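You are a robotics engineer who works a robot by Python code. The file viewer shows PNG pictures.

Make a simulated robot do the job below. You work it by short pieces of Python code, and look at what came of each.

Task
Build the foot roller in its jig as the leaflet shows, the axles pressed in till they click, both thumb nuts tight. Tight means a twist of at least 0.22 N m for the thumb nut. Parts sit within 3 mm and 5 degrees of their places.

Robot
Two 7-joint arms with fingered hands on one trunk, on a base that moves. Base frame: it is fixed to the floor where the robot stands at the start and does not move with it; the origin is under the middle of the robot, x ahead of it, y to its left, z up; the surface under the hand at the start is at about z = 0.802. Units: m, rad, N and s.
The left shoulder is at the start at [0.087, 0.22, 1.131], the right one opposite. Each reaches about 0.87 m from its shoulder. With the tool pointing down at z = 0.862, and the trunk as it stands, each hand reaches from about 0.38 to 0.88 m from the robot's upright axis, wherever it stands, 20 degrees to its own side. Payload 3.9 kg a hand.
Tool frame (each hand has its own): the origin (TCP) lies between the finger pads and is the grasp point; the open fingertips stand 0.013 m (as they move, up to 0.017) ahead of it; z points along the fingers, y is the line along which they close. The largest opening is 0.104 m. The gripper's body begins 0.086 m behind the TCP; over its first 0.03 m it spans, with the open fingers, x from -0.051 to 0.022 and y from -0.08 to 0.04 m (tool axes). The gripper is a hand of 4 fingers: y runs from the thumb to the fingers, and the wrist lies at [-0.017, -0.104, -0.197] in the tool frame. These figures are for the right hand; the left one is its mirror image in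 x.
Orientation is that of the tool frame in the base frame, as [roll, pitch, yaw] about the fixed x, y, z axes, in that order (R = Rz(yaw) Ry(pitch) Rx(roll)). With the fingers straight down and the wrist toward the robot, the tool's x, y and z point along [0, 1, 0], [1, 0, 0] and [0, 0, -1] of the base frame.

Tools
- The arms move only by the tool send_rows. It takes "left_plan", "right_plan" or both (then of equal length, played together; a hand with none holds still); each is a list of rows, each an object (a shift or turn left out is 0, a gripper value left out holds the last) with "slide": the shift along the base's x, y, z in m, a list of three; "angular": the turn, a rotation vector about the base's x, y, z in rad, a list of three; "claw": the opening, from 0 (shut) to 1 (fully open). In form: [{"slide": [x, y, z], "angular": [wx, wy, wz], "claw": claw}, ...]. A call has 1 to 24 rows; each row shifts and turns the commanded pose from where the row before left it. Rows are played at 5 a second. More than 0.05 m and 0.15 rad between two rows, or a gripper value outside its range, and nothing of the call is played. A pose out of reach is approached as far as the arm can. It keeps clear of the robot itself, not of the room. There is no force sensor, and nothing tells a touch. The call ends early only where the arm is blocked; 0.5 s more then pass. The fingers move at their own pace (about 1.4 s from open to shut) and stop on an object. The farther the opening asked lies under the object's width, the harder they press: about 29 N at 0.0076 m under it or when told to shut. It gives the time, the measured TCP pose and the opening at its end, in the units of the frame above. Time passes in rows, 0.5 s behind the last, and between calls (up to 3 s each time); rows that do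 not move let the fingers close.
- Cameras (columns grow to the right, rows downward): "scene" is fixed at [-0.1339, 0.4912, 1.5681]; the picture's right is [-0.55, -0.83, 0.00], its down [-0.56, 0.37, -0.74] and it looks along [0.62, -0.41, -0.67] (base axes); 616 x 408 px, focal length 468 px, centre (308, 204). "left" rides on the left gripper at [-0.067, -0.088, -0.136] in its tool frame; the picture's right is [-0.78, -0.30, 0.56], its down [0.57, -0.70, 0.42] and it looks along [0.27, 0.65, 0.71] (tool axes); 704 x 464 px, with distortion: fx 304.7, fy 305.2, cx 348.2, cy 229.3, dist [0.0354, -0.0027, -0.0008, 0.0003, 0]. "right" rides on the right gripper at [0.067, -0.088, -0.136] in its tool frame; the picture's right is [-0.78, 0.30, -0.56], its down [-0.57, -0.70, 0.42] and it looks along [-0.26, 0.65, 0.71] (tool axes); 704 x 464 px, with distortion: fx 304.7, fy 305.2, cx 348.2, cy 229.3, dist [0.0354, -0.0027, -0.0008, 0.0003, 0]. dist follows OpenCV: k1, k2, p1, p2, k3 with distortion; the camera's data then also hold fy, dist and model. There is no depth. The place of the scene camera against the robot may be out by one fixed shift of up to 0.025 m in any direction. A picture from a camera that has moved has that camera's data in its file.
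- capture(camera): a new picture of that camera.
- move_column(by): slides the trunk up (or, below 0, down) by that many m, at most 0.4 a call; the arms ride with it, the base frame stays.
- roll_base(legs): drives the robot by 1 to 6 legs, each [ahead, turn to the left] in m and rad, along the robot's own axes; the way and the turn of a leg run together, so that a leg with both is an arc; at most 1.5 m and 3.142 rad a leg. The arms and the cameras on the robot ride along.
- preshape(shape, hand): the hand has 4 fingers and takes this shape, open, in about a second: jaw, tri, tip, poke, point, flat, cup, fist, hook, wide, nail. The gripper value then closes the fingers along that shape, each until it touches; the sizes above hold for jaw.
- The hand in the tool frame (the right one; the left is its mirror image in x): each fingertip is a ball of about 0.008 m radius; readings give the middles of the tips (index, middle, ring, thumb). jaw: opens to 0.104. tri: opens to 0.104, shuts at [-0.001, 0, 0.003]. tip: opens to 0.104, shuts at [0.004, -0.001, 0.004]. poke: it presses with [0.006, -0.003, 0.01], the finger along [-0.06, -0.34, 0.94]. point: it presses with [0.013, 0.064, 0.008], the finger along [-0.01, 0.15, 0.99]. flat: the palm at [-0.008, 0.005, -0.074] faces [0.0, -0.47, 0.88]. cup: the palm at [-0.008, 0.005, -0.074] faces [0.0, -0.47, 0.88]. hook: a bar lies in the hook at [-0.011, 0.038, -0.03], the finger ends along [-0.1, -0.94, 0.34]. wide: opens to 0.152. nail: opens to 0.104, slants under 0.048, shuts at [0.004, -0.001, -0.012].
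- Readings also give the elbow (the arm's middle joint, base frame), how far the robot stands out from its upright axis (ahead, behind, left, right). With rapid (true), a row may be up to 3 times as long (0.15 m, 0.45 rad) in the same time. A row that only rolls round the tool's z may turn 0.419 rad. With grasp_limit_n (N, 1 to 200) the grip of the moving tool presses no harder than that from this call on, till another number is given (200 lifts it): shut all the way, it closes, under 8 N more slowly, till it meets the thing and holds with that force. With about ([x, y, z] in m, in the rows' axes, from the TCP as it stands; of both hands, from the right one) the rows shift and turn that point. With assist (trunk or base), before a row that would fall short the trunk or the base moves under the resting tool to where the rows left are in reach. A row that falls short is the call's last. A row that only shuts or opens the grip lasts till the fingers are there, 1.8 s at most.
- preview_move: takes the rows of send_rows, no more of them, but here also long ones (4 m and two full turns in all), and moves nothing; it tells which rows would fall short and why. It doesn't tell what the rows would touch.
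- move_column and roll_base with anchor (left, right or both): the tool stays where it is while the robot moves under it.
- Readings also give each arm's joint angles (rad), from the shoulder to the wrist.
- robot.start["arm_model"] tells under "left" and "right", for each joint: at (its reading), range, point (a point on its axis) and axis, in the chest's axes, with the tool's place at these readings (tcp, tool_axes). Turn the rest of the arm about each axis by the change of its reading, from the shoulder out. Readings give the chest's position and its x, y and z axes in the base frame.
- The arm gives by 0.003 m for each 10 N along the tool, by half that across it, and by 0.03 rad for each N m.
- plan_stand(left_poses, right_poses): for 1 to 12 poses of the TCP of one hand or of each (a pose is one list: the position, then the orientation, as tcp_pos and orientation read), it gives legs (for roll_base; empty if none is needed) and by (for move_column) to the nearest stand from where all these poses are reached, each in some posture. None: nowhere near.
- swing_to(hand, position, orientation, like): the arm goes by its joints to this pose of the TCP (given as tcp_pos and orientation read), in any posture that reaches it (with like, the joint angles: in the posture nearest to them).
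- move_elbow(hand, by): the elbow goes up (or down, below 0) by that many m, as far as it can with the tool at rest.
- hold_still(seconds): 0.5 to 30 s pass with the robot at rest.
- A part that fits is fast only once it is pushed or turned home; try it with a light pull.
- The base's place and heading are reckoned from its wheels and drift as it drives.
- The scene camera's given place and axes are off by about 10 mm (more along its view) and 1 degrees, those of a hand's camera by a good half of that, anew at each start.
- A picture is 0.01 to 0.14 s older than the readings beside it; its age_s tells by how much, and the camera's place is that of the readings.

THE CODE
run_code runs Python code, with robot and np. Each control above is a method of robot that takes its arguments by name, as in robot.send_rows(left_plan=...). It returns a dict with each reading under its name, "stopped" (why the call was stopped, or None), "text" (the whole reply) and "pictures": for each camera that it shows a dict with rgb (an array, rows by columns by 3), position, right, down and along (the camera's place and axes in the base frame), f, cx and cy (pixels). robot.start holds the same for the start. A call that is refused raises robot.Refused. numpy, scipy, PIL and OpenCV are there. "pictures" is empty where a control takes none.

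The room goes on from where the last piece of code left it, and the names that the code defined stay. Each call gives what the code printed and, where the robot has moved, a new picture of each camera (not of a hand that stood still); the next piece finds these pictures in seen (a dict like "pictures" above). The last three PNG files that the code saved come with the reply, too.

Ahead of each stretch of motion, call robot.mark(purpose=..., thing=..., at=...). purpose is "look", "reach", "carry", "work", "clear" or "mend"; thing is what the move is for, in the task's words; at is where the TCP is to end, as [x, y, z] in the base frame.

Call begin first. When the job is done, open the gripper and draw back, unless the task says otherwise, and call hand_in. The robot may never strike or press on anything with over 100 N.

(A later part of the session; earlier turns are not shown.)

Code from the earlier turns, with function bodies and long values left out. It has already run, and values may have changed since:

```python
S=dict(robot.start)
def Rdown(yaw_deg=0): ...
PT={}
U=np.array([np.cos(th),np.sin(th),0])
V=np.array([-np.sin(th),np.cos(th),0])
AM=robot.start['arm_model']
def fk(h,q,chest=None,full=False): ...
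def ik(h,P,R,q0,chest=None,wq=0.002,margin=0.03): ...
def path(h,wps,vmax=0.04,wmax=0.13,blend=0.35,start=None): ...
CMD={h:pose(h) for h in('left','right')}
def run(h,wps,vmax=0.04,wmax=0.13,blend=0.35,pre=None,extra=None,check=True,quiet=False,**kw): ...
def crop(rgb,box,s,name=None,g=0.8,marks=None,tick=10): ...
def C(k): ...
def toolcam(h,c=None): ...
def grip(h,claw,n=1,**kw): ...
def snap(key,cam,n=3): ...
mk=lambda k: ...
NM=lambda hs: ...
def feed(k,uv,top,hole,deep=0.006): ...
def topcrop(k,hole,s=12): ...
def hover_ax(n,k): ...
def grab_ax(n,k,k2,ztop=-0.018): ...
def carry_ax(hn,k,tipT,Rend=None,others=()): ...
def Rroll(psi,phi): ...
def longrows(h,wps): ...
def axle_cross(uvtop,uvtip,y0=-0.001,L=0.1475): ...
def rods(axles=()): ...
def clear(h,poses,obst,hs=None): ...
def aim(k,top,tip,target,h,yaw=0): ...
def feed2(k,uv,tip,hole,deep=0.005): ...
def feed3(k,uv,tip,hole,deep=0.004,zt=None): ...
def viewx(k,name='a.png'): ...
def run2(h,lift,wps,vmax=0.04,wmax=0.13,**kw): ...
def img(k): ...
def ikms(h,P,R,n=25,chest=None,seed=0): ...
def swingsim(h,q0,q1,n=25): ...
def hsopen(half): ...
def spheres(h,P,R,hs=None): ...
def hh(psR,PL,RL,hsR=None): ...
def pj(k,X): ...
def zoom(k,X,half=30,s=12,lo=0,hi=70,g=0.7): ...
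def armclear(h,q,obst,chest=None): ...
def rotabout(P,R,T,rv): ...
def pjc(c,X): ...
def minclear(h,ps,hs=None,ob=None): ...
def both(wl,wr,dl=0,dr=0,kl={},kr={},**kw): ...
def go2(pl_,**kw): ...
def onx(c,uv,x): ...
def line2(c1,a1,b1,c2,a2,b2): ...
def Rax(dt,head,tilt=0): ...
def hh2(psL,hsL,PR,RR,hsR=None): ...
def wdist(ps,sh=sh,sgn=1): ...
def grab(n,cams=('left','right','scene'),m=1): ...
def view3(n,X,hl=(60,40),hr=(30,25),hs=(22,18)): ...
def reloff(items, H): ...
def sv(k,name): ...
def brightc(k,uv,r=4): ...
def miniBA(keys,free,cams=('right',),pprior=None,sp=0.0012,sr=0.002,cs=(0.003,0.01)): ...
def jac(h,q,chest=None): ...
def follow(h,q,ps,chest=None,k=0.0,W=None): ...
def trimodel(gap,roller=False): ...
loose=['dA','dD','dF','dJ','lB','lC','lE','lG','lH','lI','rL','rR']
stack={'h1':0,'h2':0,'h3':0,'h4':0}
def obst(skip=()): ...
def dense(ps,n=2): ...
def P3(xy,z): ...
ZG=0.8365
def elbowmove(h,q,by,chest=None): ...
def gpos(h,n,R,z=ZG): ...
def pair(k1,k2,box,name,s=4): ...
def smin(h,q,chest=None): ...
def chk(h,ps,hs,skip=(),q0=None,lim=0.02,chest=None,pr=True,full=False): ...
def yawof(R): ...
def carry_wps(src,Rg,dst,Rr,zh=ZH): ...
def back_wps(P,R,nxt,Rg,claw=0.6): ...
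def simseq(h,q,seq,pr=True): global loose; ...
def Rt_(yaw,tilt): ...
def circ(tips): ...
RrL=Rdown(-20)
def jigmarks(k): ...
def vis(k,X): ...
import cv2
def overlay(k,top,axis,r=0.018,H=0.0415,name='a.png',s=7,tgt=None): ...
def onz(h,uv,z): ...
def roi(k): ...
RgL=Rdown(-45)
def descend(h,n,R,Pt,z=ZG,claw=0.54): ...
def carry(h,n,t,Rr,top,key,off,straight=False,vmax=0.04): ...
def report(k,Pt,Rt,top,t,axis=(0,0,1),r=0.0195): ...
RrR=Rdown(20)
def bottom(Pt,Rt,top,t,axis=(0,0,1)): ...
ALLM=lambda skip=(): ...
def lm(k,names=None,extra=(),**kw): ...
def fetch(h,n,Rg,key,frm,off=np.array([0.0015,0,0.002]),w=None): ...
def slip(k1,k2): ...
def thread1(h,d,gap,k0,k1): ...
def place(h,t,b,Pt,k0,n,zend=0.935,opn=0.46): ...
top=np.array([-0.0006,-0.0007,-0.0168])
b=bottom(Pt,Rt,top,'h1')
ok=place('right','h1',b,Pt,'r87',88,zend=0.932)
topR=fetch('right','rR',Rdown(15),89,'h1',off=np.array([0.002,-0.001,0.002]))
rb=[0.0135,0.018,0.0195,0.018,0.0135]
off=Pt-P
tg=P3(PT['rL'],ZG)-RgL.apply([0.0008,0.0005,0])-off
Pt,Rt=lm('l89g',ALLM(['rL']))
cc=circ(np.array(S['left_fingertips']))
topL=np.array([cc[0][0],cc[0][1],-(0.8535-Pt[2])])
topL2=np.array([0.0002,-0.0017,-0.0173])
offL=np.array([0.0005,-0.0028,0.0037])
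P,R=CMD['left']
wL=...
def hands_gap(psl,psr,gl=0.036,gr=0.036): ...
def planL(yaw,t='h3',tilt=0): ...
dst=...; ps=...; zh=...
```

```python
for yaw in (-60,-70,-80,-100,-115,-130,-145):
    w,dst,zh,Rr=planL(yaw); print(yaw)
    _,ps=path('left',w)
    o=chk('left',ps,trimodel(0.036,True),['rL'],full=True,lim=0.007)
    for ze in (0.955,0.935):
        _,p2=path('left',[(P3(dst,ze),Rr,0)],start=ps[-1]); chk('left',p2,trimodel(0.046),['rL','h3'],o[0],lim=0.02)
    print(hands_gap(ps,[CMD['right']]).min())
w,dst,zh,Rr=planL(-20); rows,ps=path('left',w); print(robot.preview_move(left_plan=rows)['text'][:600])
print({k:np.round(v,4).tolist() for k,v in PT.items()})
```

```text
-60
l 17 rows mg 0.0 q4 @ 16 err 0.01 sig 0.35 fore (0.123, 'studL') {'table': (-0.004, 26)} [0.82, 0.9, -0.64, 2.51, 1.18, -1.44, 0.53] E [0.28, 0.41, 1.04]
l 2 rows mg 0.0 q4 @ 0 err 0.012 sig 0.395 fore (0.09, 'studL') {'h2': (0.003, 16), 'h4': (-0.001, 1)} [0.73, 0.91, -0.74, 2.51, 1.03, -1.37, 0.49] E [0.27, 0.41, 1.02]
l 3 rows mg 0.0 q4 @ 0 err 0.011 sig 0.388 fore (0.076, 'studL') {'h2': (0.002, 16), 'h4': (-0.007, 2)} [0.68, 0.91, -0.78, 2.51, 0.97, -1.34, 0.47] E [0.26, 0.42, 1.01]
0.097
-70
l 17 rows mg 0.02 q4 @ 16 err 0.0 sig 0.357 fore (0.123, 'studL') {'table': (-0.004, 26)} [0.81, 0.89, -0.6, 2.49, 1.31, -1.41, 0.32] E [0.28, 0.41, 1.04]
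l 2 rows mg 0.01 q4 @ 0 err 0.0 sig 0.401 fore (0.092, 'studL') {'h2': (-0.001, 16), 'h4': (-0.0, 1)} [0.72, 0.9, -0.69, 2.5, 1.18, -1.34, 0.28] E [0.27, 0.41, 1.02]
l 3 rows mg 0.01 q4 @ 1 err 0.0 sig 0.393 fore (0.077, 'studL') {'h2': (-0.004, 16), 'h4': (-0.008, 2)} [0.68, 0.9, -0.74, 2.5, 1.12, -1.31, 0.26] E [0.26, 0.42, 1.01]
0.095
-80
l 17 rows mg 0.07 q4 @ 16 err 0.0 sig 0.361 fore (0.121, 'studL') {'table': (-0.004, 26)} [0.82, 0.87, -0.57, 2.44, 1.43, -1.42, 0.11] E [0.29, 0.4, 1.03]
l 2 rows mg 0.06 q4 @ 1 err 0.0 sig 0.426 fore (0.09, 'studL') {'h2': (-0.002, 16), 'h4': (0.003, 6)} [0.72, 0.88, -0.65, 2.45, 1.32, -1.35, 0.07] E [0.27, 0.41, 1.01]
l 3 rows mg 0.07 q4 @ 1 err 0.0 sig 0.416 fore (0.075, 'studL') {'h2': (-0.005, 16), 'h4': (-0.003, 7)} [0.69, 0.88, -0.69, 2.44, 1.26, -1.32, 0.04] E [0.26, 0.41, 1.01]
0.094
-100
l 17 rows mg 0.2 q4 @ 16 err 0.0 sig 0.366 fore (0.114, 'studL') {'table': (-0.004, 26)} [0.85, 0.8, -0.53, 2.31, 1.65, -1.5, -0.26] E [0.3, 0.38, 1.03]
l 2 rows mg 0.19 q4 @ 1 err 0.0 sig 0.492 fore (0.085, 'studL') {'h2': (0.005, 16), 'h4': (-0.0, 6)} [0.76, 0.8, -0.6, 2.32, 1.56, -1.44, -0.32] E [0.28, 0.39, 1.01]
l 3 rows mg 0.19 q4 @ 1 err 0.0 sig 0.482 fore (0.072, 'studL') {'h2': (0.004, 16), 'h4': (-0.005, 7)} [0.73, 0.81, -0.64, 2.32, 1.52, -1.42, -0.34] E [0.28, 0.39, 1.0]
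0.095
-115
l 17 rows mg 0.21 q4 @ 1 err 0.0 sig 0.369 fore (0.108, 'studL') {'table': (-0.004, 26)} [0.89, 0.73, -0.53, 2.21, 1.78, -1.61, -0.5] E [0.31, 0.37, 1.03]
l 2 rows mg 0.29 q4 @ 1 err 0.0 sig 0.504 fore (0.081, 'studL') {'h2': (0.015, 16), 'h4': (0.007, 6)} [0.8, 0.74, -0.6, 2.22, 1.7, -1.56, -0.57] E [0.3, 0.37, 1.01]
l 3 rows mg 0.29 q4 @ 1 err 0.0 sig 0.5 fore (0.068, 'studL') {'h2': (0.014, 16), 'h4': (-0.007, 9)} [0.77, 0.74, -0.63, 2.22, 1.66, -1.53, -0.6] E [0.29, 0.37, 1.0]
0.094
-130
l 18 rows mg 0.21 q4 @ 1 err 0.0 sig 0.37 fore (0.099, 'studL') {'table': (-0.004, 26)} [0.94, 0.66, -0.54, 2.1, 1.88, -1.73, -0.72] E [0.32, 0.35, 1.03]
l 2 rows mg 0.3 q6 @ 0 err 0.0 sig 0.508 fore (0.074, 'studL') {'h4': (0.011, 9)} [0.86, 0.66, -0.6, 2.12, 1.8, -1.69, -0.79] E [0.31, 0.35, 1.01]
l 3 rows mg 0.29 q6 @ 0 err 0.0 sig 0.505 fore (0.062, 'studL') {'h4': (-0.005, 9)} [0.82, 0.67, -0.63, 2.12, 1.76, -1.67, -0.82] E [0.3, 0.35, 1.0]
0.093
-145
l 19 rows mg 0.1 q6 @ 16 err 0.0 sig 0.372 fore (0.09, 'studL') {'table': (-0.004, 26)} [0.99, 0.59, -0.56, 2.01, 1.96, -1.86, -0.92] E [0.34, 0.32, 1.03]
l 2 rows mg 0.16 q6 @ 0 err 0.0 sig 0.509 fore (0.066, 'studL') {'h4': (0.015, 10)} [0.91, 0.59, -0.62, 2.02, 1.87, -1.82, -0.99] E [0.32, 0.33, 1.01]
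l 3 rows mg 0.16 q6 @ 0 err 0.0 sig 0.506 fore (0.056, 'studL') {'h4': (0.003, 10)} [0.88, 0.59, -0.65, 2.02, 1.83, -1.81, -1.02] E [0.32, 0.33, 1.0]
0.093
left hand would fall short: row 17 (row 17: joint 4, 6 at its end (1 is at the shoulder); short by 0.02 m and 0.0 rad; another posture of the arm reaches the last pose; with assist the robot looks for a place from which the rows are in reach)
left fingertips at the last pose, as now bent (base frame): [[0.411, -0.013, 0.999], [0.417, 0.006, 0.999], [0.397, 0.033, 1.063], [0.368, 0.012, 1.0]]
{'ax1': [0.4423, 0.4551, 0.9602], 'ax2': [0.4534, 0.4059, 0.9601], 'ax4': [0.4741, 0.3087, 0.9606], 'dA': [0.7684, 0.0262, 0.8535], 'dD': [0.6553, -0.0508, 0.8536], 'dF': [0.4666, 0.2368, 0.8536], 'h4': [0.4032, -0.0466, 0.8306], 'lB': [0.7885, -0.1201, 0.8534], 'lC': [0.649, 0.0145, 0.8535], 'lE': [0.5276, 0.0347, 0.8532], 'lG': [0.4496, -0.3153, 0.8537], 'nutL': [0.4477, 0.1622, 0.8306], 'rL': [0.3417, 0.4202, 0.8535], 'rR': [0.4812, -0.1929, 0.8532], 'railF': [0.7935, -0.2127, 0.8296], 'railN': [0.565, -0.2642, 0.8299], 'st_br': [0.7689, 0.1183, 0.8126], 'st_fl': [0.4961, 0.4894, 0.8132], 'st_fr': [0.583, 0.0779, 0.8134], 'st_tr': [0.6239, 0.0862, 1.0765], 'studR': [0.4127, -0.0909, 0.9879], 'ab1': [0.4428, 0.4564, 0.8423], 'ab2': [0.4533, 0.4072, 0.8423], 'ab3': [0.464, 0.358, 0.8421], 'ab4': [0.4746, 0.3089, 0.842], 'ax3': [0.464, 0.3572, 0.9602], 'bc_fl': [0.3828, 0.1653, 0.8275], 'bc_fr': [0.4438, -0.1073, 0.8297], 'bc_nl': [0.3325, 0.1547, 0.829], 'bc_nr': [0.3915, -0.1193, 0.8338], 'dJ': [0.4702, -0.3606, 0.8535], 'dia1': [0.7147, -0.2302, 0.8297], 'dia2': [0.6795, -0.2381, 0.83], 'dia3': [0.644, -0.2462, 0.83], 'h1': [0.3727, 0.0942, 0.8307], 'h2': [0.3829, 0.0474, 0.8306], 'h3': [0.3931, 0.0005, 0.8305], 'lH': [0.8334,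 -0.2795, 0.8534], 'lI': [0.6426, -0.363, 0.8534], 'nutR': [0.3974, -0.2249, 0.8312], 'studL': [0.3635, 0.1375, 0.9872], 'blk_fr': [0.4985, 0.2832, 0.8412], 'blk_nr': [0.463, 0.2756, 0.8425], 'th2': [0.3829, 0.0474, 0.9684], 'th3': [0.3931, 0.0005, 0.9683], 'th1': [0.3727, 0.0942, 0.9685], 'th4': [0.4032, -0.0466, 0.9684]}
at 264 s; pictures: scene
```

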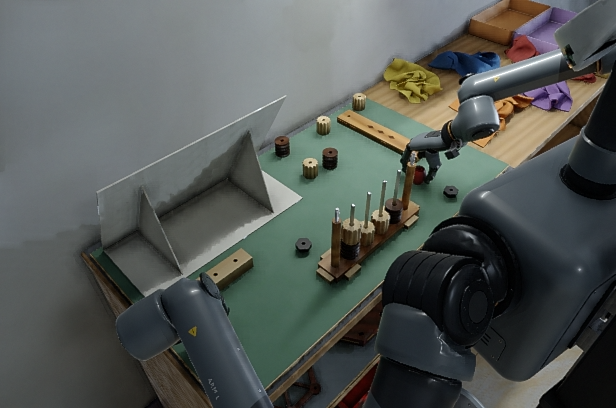

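```python
for yaw in (-20,0):
    w,dst,zh,Rr=planL(yaw)
    for z in (zh,0.935):
        for m,q in ikms('left',P3(dst,z),Rr,n=30)[:6]:
            print(yaw,round(z,3),round(m,2),np.round(q,2).tolist(),smin('left',q),np.round(fk('left',q,full=True)[2][3],2))
q0=np.array(S['left_joint angles'])
for by in (0.1,0.2,0.25):
    q=elbowmove('left',q0,by); print(by,np.round(q,2),np.round(fk('left',q,full=True)[2][3],2))
    w,dst,zh,Rr=planL(-20); _,ps=path('left',w); o=chk('left',ps,trimodel(0.036,True),['rL'],q0=q,full=True,lim=0.007)
```

```text
-20 1.0 0.22 [2.06, 1.16, -1.64, 2.29, -1.74, 1.05, -1.8] 0.366 [0.28 0.37 1.31]
-20 1.0 0.22 [1.33, 1.02, -0.92, 2.3, -1.97, 1.51, -1.96] 0.396 [0.32 0.39 1.16]
-20 0.935 0.2 [1.97, 1.05, -1.72, 2.31, -1.97, 1.01, -1.63] 0.339 [0.3  0.36 1.29]
-20 0.935 0.19 [1.28, 1.02, -1.09, 2.32, -2.14, 1.41, -1.89] 0.389 [0.32 0.4  1.15]
-20 0.935 0.04 [0.17, -0.07, -0.8, 2.39, -0.26, -1.97, 0.35] 0.421 [0.14 0.18 0.85]
-20 0.935 0.01 [0.49, 0.43, -0.88, 2.5, 0.23, -1.92, 0.9] 0.426 [0.23 0.31 0.9 ]
0 1.0 0.28 [2.47, 0.93, -1.98, 2.24, -1.58, 1.01, -1.39] 0.379 [0.25 0.3  1.39]
0 1.0 0.26 [1.88, 1.01, -1.42, 2.25, -1.81, 1.44, -1.45] 0.442 [0.32 0.35 1.28]
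0 0.935 0.27 [2.33, 0.8, -1.98, 2.24, -1.8, 1.0, -1.17] 0.351 [0.29 0.27 1.37]
0 0.935 0.24 [1.6, 0.92, -1.35, 2.27, -2.07, 1.53, -1.41] 0.428 [0.34 0.35 1.21]
0 0.935 0.05 [0.07, -0.25, -0.87, 2.27, -0.65, -1.96, 0.47] 0.426 [0.11 0.13 0.86]
0.1 [-0.85  1.1   0.63  2.27  1.68 -1.06 -0.74] [-0.07  0.47  1.07]
l 17 rows mg 0.0 q2 @ 13 err 0.037 sig 0.195 fore (0.148, 'plate') {'table': (-0.004, 26)} [-0.62, 2.57, 1.04, 2.51, 1.3, -0.79, 1.68] E [0.19, 0.37, 1.35]
0.2 [-1.14  1.35  0.76  2.24  1.9  -0.8  -0.81] [-0.05  0.49  1.15]
l 17 rows mg 0.0 q2 @ 15 err 0.018 sig 0.27 fore (0.148, 'plate') {'table': (-0.004, 26)} [-0.84, 2.57, 1.21, 2.51, 1.25, -0.92, 1.64] E [0.22, 0.38, 1.32]
0.25 [-1.14  1.35  0.76  2.24  1.9  -0.8  -0.81] [-0.05  0.49  1.15]
l 17 rows mg 0.0 q2 @ 15 err 0.018 sig 0.27 fore (0.148, 'plate') {'table': (-0.004, 26)} [-0.84, 2.57, 1.21, 2.51, 1.25, -0.92, 1.64] E [0.22, 0.38, 1.32]
at 264 s; pictures: none, as the robot has not moved
```

```python
poly=np.array([(0,225),(150,178),(245,145),(290,165),(355,200),(375,255),(405,285),(400,320),(400,345),(400,385),(275,385),(215,325),(115,420),(100,464),(0,464)],np.float32)
for yaw in (-125,-135,-145):
    w,dst,zh,Rr=planL(yaw); P=P3(dst,zh)+offL
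    tc=toolcam('left'); print(yaw)
    for n in ['th1','th2','th3','th4','studL','studR','nutR','nutL','h3','h4','bc_nr','bc_fr','rR','railN','lC','dD']:
        X=Rr.inv().apply(PT[n]-P); uv=pjc(tc,X)[0]; dep=(X-tc['position'])@tc['along']
        if dep>0 and 0<uv[0]<704 and 0<uv[1]<464: print('  ',n,np.round(uv),round(dep,3),'HID' if cv2.pointPolygonTest(poly,(float(uv[0]),float(uv[1])),False)>=0 else '')
crop(img('l89g'),(0,0,704,464),2,'a.png',g=0.7)
```

```text
-125
   th1 [549. 354.] 0.144 
   th2 [447. 326.] 0.175 
   th3 [377. 307.] 0.205 HID
   th4 [326. 292.] 0.236 HID
   studR [271. 275.] 0.25 HID
   nutR [307. 267.] 0.456 HID
   h3 [445. 341.] 0.304 
   h4 [402. 327.] 0.334 
   bc_nr [358. 291.] 0.383 HID
   bc_fr [347. 335.] 0.37 HID
   rR [280. 326.] 0.406 HID
   railN [237. 358.] 0.459 
-135
   th1 [550. 318.] 0.15 
   th2 [449. 311.] 0.178 
   th3 [377. 307.] 0.205 HID
   th4 [322. 303.] 0.233 HID
   studL [700. 318.] 0.111 
   studR [264. 294.] 0.245 HID
   nutR [296. 292.] 0.448 HID
   h3 [445. 341.] 0.304 
   h4 [401. 335.] 0.332 
   bc_nr [351. 306.] 0.379 HID
   bc_fr [346. 353.] 0.36 HID
   rR [274. 356.] 0.389 HID
   railN [230. 401.] 0.429 
-145
   th1 [543. 284.] 0.157 
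   th2 [449. 297.] 0.181 
   th3 [377. 307.] 0.205 HID
   th4 [321. 314.] 0.229 HID
   studL [674. 253.] 0.122 
   studR [259. 315.] 0.238 HID
   nutR [287. 319.] 0.435 HID
   h3 [445. 341.] 0.304 
   h4 [400. 344.] 0.328 
   bc_nr [346. 323.] 0.373 HID
   bc_fr [347. 372.] 0.349 HID
   rR [272. 389.] 0.369 
   railN [228. 450.] 0.396 
at 264 s; pictures: a.png
```

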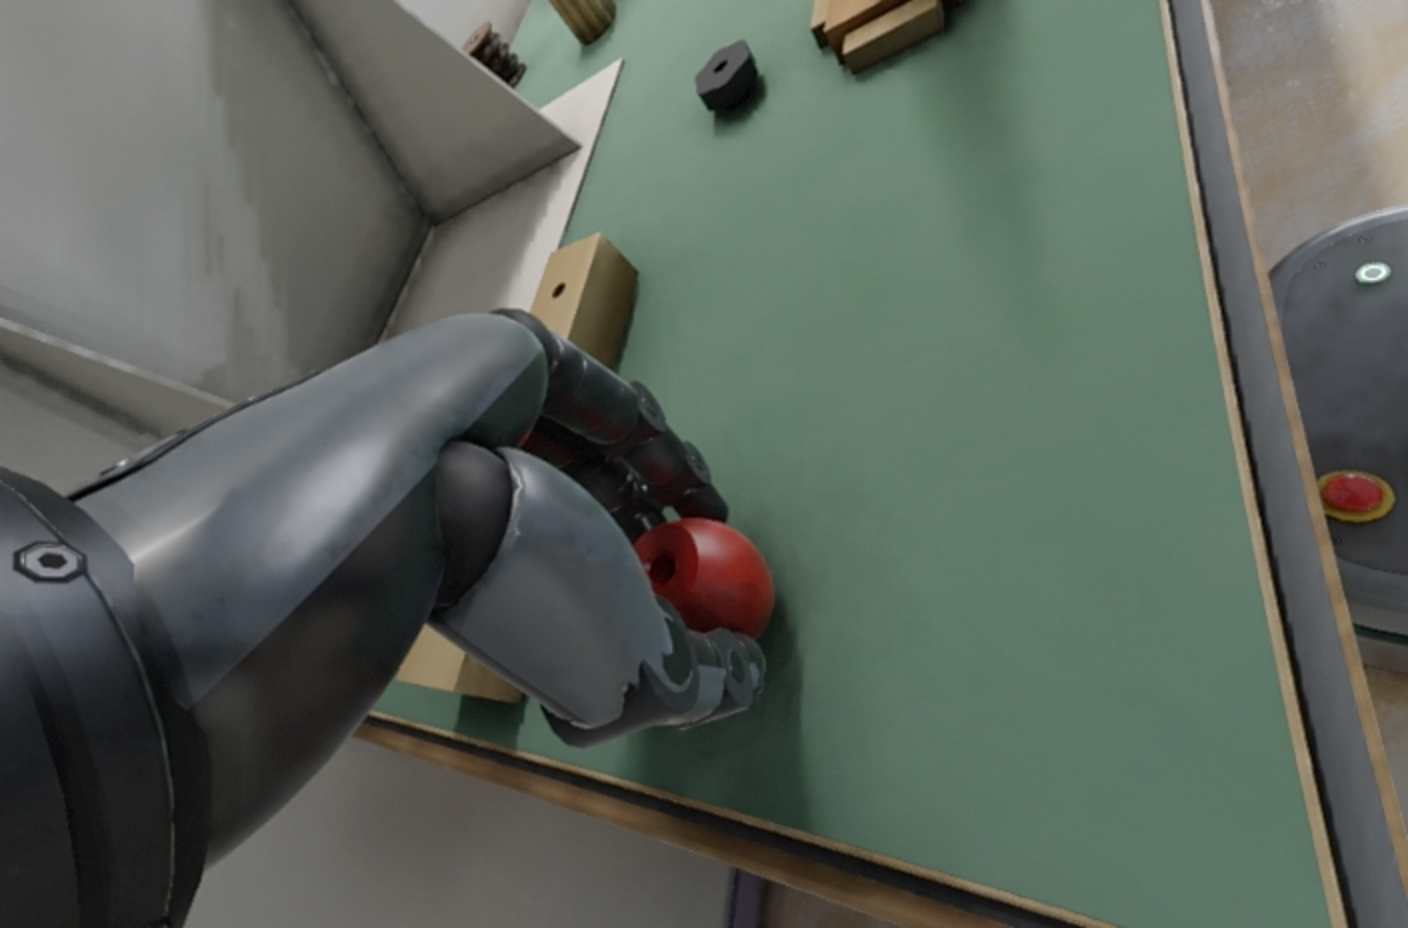

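```python
offL=np.array([0.0005,-0.0015,0.0035])
def planL2(yaw,t='h3'):
    Rr=Rdown(yaw); P,R=CMD['left']
    dst=PT[t]-Rr.apply([topL2[0],topL2[1],0])-offL
    zh=0.968+0.011+(topL2[2]+0.0415)-offL[2]
    f=lambda a: Rdown(-45+(yaw+45)*a)
    return [(P+np.array([0.008,-0.008,0.06]),f(0.03),0),(np.array([0.405,0.30,0.985]),f(0.3),0),(np.array([0.455,0.14,1.025]),f(0.7),0),(P3(dst+0.035*U+0.02*V,zh+0.018),f(0.97),0),(P3(dst,zh),Rr,0)],dst,zh,Rr
w,dst,zh,RrL=planL2(-135)
_,ps=path('left',w); o=chk('left',ps,trimodel(0.036,True),['rL'],full=True,lim=0.025); print(hands_gap(ps,[CMD['right']]).min())
assert o[1]>0.05 and o[4]<0.002
loose.remove('rL')
robot.mark(purpose='carry',thing='red roller',at=[float(dst[0]),float(dst[1]),0.955])
run('left',w)
grab(90,('left','scene'),3); print(S['left_opening'],circ(np.array(S['left_fingertips'])))
crop(img('l90'),(0,0,704,464),2,'a.png',g=0.65,marks=jigmarks('l90'))
crop(img('l90'),(330,240,600,380),5,'b.png',g=0.65,marks=jigmarks('l90'))
print(jigmarks('l90'))
```

```text
l 16 rows mg 0.18 q4 @ 3 err 0.0 sig 0.357 fore (0.101, 'studL') {'table': (-0.004, 26), 'h3': (0.008, 40)} [0.98, 0.66, -0.57, 2.07, 1.93, -1.74, -0.8] E [0.33, 0.34, 1.04]
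0.092
16 rows; err mm [-1.6 -0.1  3.7] rot [-0.002 -0.005 -0.001]
left [0.3896 0.0008 1.0034] [-3.14  -0.005 -0.786] open 0.0291 q [1.031, 0.719, -0.613, 2.072, 1.983, -1.688, -0.808] elb [0.3304, 0.354, 1.0577]
t 267.3 stopped None chest [-0.0003, -0.0001, 1.1306]
0.0291 (array([ 0.0006, -0.0019]), np.float64(0.02479802336095679))
[[549.249  319.9317]
 [449.1433 313.0779]
 [377.4519 308.4994]
 [322.9451 304.939 ]
 [698.9788 320.0489]
 [264.9297 296.4088]
 [566.8677 357.3994]
 [499.7844 348.7943]
 [445.931  342.0907]
 [401.4602 336.5124]]
at 267 s; pictures: scene, left, a.png, b.png
```

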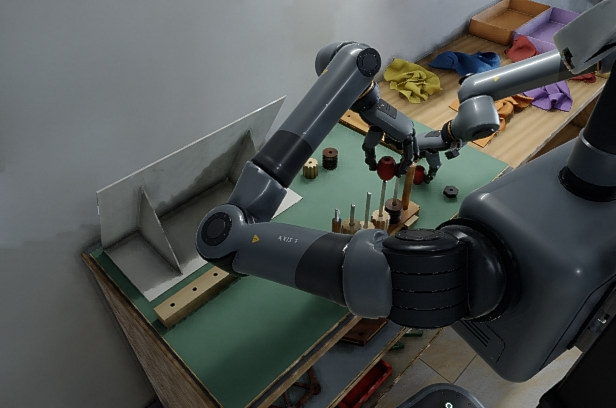

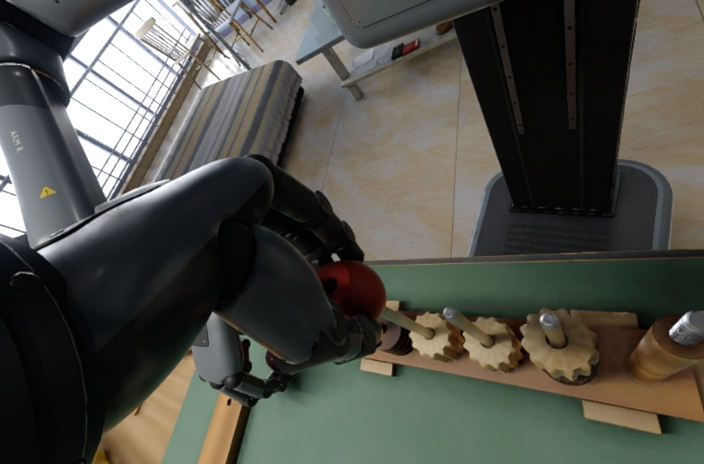

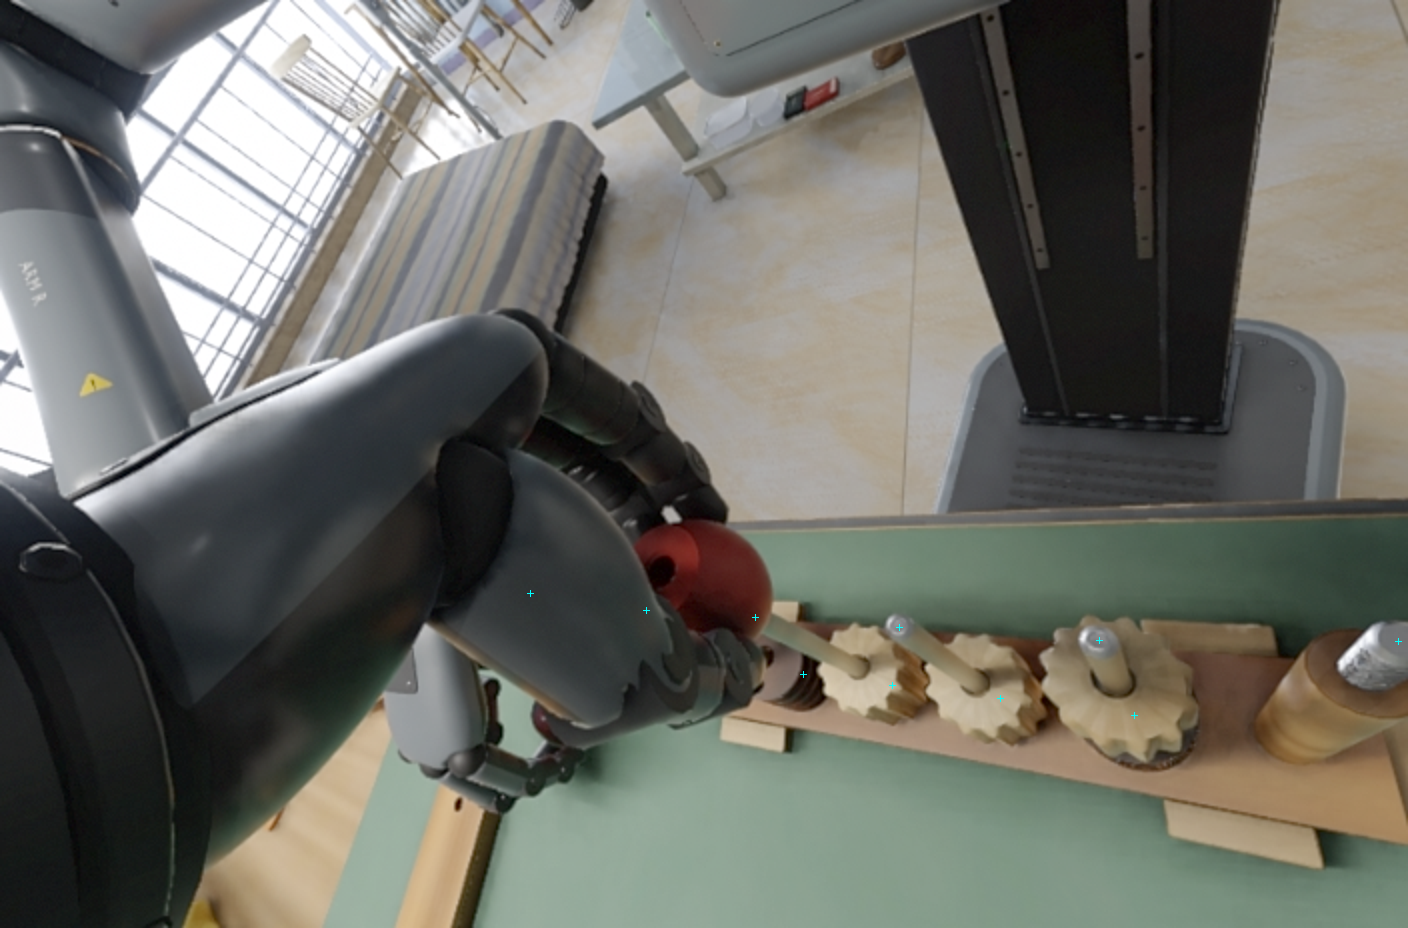

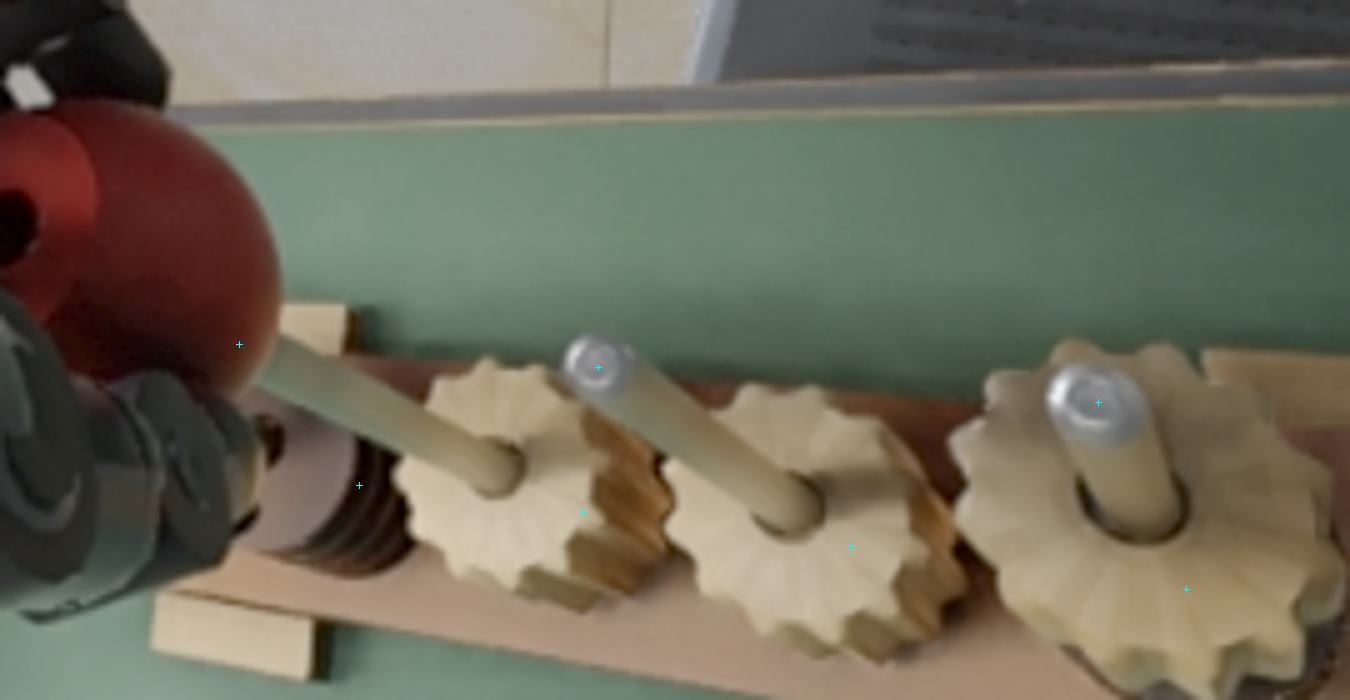

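```python
Pt,Rt=lm('l90',[],extra=[('th2',(448.5,312.3),0.4),('th1',(548.3,319.1),0.4)])
b=report('l90',Pt,Rt,topL2,'h3',r=rb)
```

```text
l90 [] maxres 0.04 true-cmd [-0.4 -0.8  4.4] [-0.0052 -0.003  -0.002 ]
bottom - axle top [-0.8  0.5 12.4] lean deg [-0.2  0.3]
at 267 s; pictures: a.png, b.png, c.png
```

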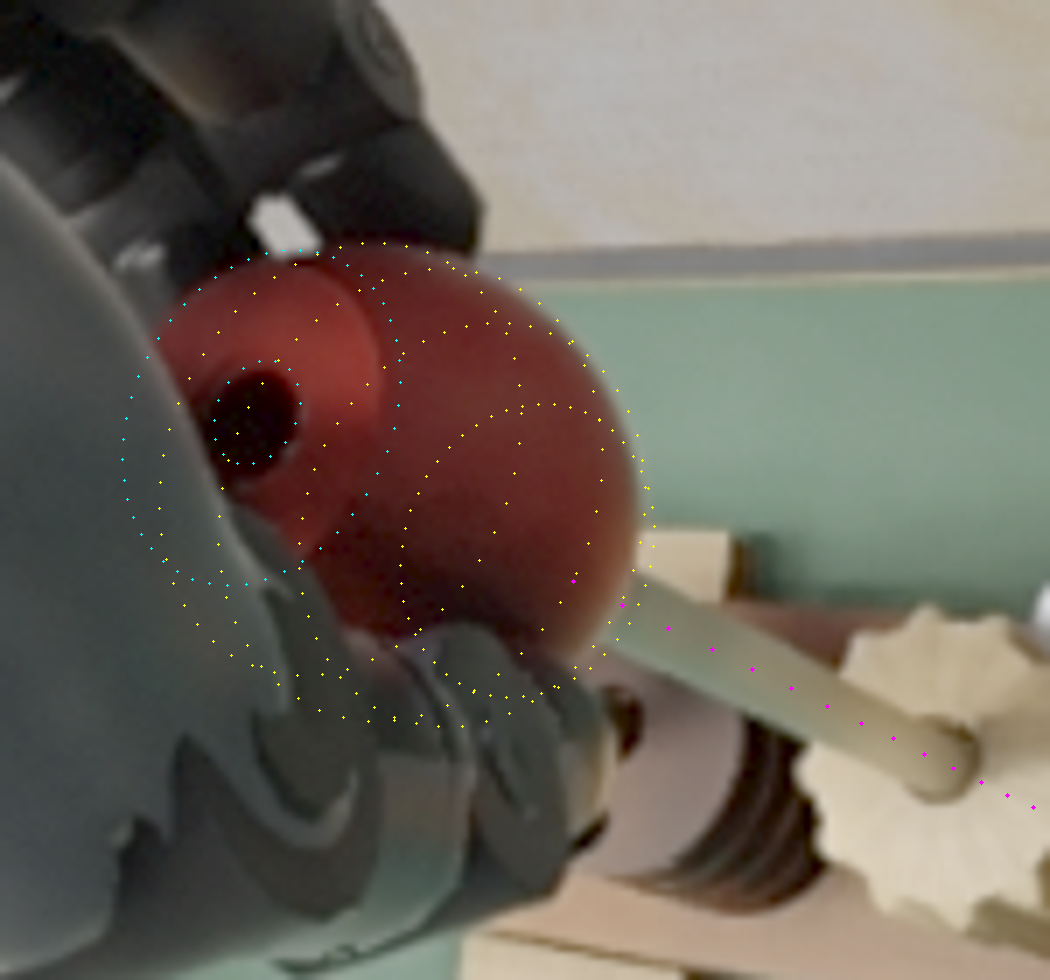

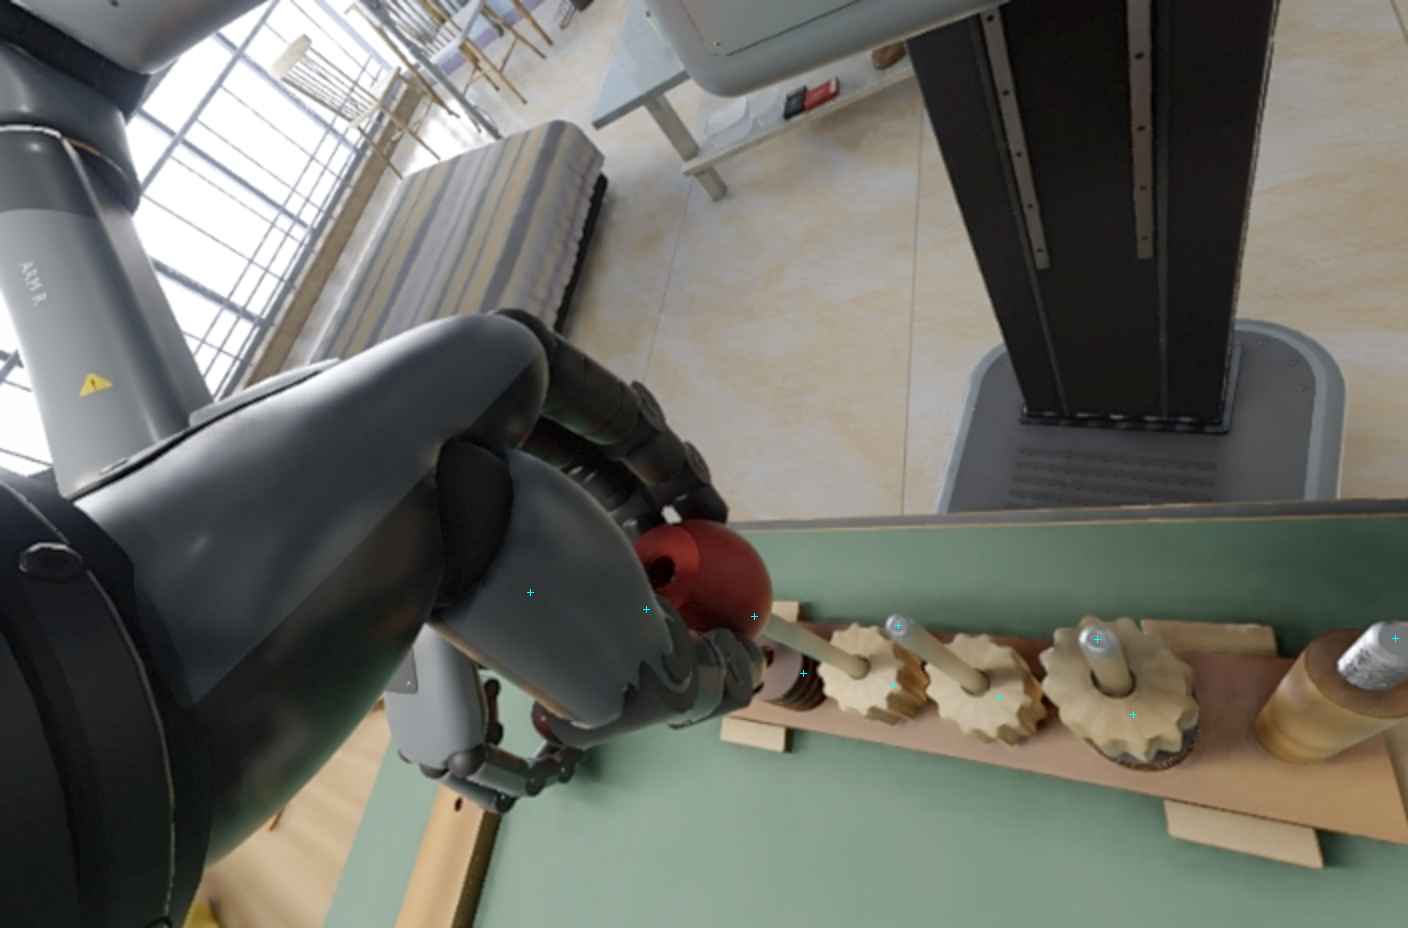

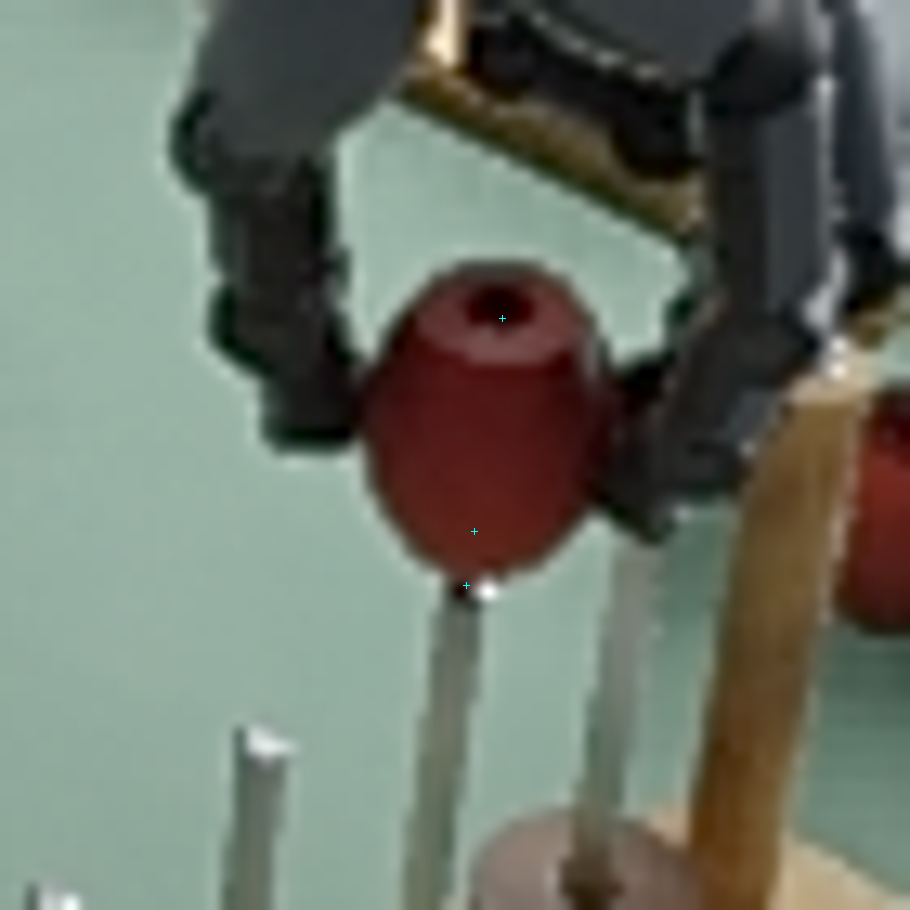

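```python
robot.mark(purpose='carry',thing='red roller',at=[float(PT['h3'][0]),float(PT['h3'][1]),0.955])
bb=b.copy(); bb[2]-=0.0008
ok=place('left','h3',bb,Pt,'l90',91,zend=0.955); print(ok,stack)
crop(img('l91a'),(280,220,600,400),4,'a.png',g=0.65)
if ok: crop(img('l91c'),(280,220,600,400),4,'b.png',g=0.65)
```

```text
err mm [-0.9  0.5  5.2] rot [-0.005 -0.007  0.   ] pos [0.3911 0.0009 0.9803] open 0.0292 None 269.0
slip (0, 0, 0.97)
err mm [-1.1 -0.5  4.8] rot [-0.006 -0.008  0.   ] pos [ 0.3909 -0.0001  0.9554] open 0.0292 None 270.1
opening 0.048 tips [[-0.0102, 0.0324, 0.0047], [0.0111, 0.0306, 0.0036], [0.0296, -0.0068, -0.054], [0.0003, -0.0328, 0.0027]] err [-0.9 -0.7  4.8] None 271.6
True {'h1': 2, 'h2': 1, 'h3': 2, 'h4': 1}
at 272 s; pictures: scene, left, a.png, b.png
```

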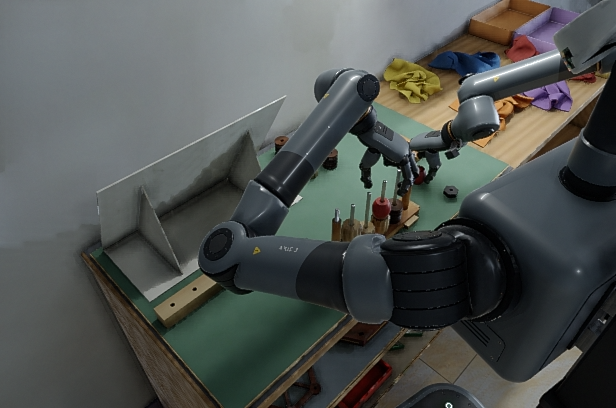

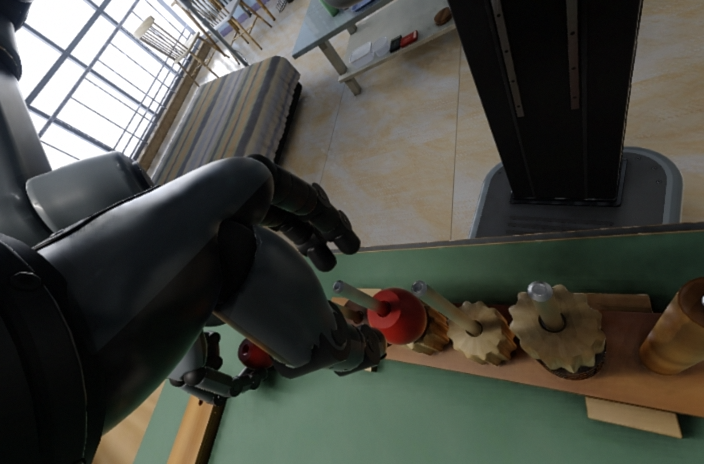

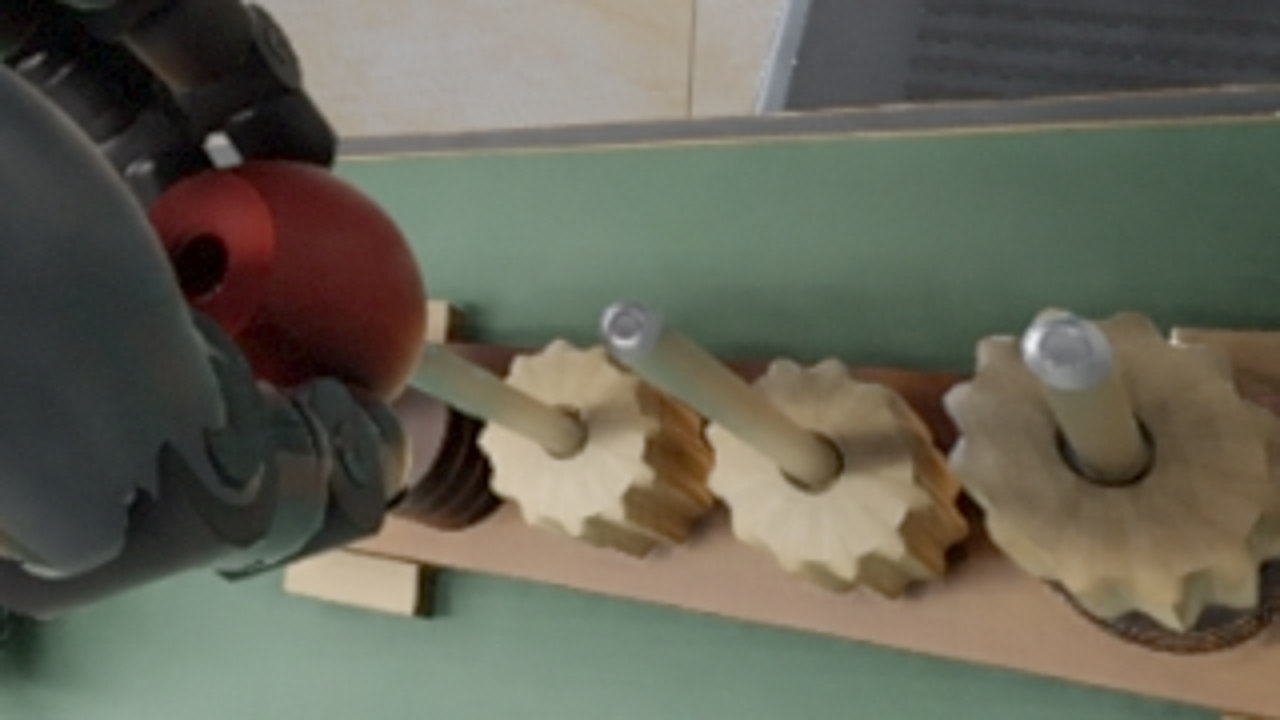

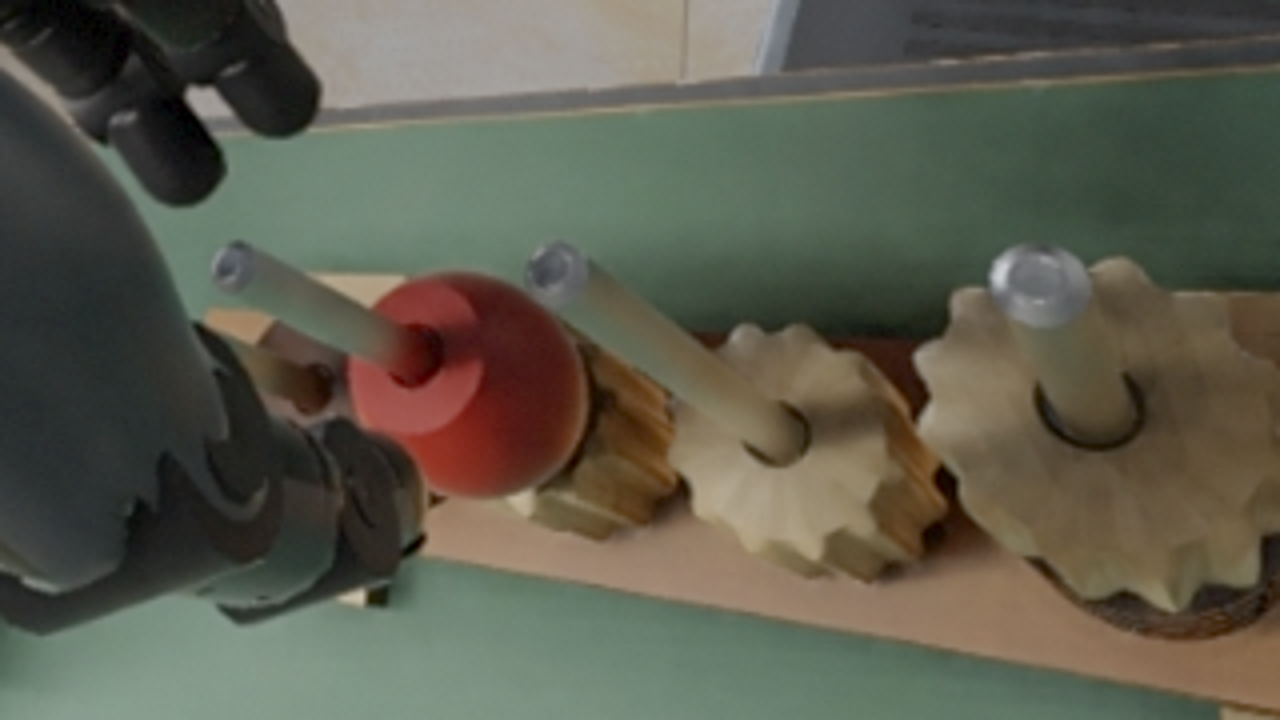

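```python
def rollrange(h,P,yaw0,q0,chest=None,lim=0.05):
    q,e=ik(h,P,Rdown(yaw0),np.array(q0,float),chest); out=[]
    for sg in (1,-1):
        qq=q.copy(); y=yaw0; last=None
        for i in range(45):
            qn=follow(h,qq,[(P,Rdown(y)),(P,Rdown(y+sg*8))],chest)[-1]; rg=np.array(AM[h]['range']); mg=np.minimum(qn-rg[:,0],rg[:,1]-qn)
            if mg.min()<lim: last='q%d'%(mg.argmin()+1); break
            if smin(h,qn,chest)<0.15: last='sing'; break
            qq=qn; y+=sg*8
        out.append((y,last,np.round(qq,2).tolist()))
    return round(e,4),np.round(q,2).tolist(),out
qr=S['right_joint angles']; ql=S['left_joint angles']
for st in ('studL','studR'):
    P=P3(PT[st],0.995)
    for y0 in (60,20,-60,-120): print('right',st,y0,rollrange('right',P,y0,qr))
    for y0 in (-135,-30): print('left',st,y0,rollrange('left',P,y0,ql))
```

```text
right studL 60 (np.float64(0.0), [1.79, 0.77, -1.38, 1.99, -1.66, 0.91, -2.47], [(76, 'q7', [1.68, 0.78, -1.34, 1.93, -1.48, 0.86, -2.93]), (-68, 'q6', [2.07, 0.15, -1.51, 1.36, -1.34, 1.94, -0.43])])
right studL 20 (np.float64(0.0), [1.97, 0.59, -1.4, 1.98, -1.82, 1.31, -1.59], [(76, 'q7', [1.66, 0.78, -1.33, 1.93, -1.49, 0.87, -2.93]), (-60, 'q6', [2.06, 0.17, -1.48, 1.42, -1.41, 1.93, -0.52])])
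right studL -60 (np.float64(0.0001), [2.15, 0.18, -1.56, 1.43, -1.32, 1.85, -0.54], [(76, 'q7', [1.73, 0.79, -1.39, 1.93, -1.44, 0.82, -2.94]), (-84, 'q6', [2.1, 0.12, -1.6, 1.25, -1.15, 1.94, -0.25])])
right studL -120 (np.float64(0.0001), [2.07, 0.1, -1.71, 1.1, -0.8, 1.93, 0.22], [(72, 'q7', [1.8, 0.8, -1.45, 1.95, -1.46, 0.78, -2.82]), (-304, 'q7', [2.72, 0.57, -2.33, 2.15, -0.21, 0.07, 2.94])])
left studL -135 (np.float64(0.0), [0.7, 1.06, -0.3, 2.26, 2.18, -1.79, -0.99], [(-103, 'q4', [0.49, 1.24, -0.12, 2.43, 2.05, -1.48, -0.61]), (-151, 'q6', [0.78, 0.98, -0.37, 2.2, 2.22, -1.95, -1.15])])
left studL -30 (np.float64(0.0712), [0.5, 0.71, -0.16, 2.48, 1.2, -1.98, 0.59], [(-30, 'q4', [0.5, 0.71, -0.16, 2.48, 1.2, -1.98, 0.59]), (-30, 'q4', [0.5, 0.71, -0.16, 2.48, 1.2, -1.98, 0.59])])
right studR 60 (np.float64(0.0296), [1.02, 1.42, -0.77, 2.26, -1.56, 1.07, -2.97], [(60, 'q7', [1.02, 1.42, -0.77, 2.26, -1.56, 1.07, -2.97]), (60, 'q7', [1.02, 1.42, -0.77, 2.26, -1.56, 1.07, -2.97])])
right studR 20 (np.float64(0.0), [1.75, 1.53, -1.46, 2.38, -1.74, 1.03, -2.15], [(44, 'q7', [1.65, 1.62, -1.48, 2.3, -1.46, 0.8, -2.84]), (-76, 'q6', [1.86, 0.9, -1.54, 1.95, -1.5, 1.95, -0.48])])
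right studR -60 (np.float64(0.0001), [1.99, 0.96, -1.64, 2.06, -1.55, 1.79, -0.7], [(44, 'q7', [1.77, 1.62, -1.62, 2.3, -1.45, 0.77, -2.84]), (-300, 'q7', [2.11, 1.59, -2.1, 2.24, -1.07, 0.62, 2.83])])
right studR -120 (np.float64(0.0001), [2.06, 0.81, -1.89, 1.71, -1.0, 1.83, 0.02], [(40, 'q7', [1.97, 1.61, -1.81, 2.32, -1.49, 0.75, -2.72]), (-296, 'q3', [2.41, 1.51, -2.47, 2.23, -0.82, 0.52, 2.55])])
left studR -135 (np.float64(0.0), [1.18, 0.46, -0.75, 1.82, 1.85, -1.64, -0.81], [(-15, 'q6', [1.18, 0.49, -1.06, 2.3, 0.74, -1.88, 1.48]), (-167, 'q6', [1.29, 0.31, -0.78, 1.58, 1.98, -1.93, -1.28])])
left studR -30 (np.float64(0.0001), [0.91, 0.33, -0.89, 2.29, 0.57, -1.89, 1.01], [(-30, 'q6', [0.91, 0.33, -0.89, 2.29, 0.57, -1.89, 1.01]), (-150, 'q6', [1.11, 0.24, -0.61, 1.7, 1.77, -1.94, -0.99])])
at 272 s; pictures: none, as the robot has not moved
```

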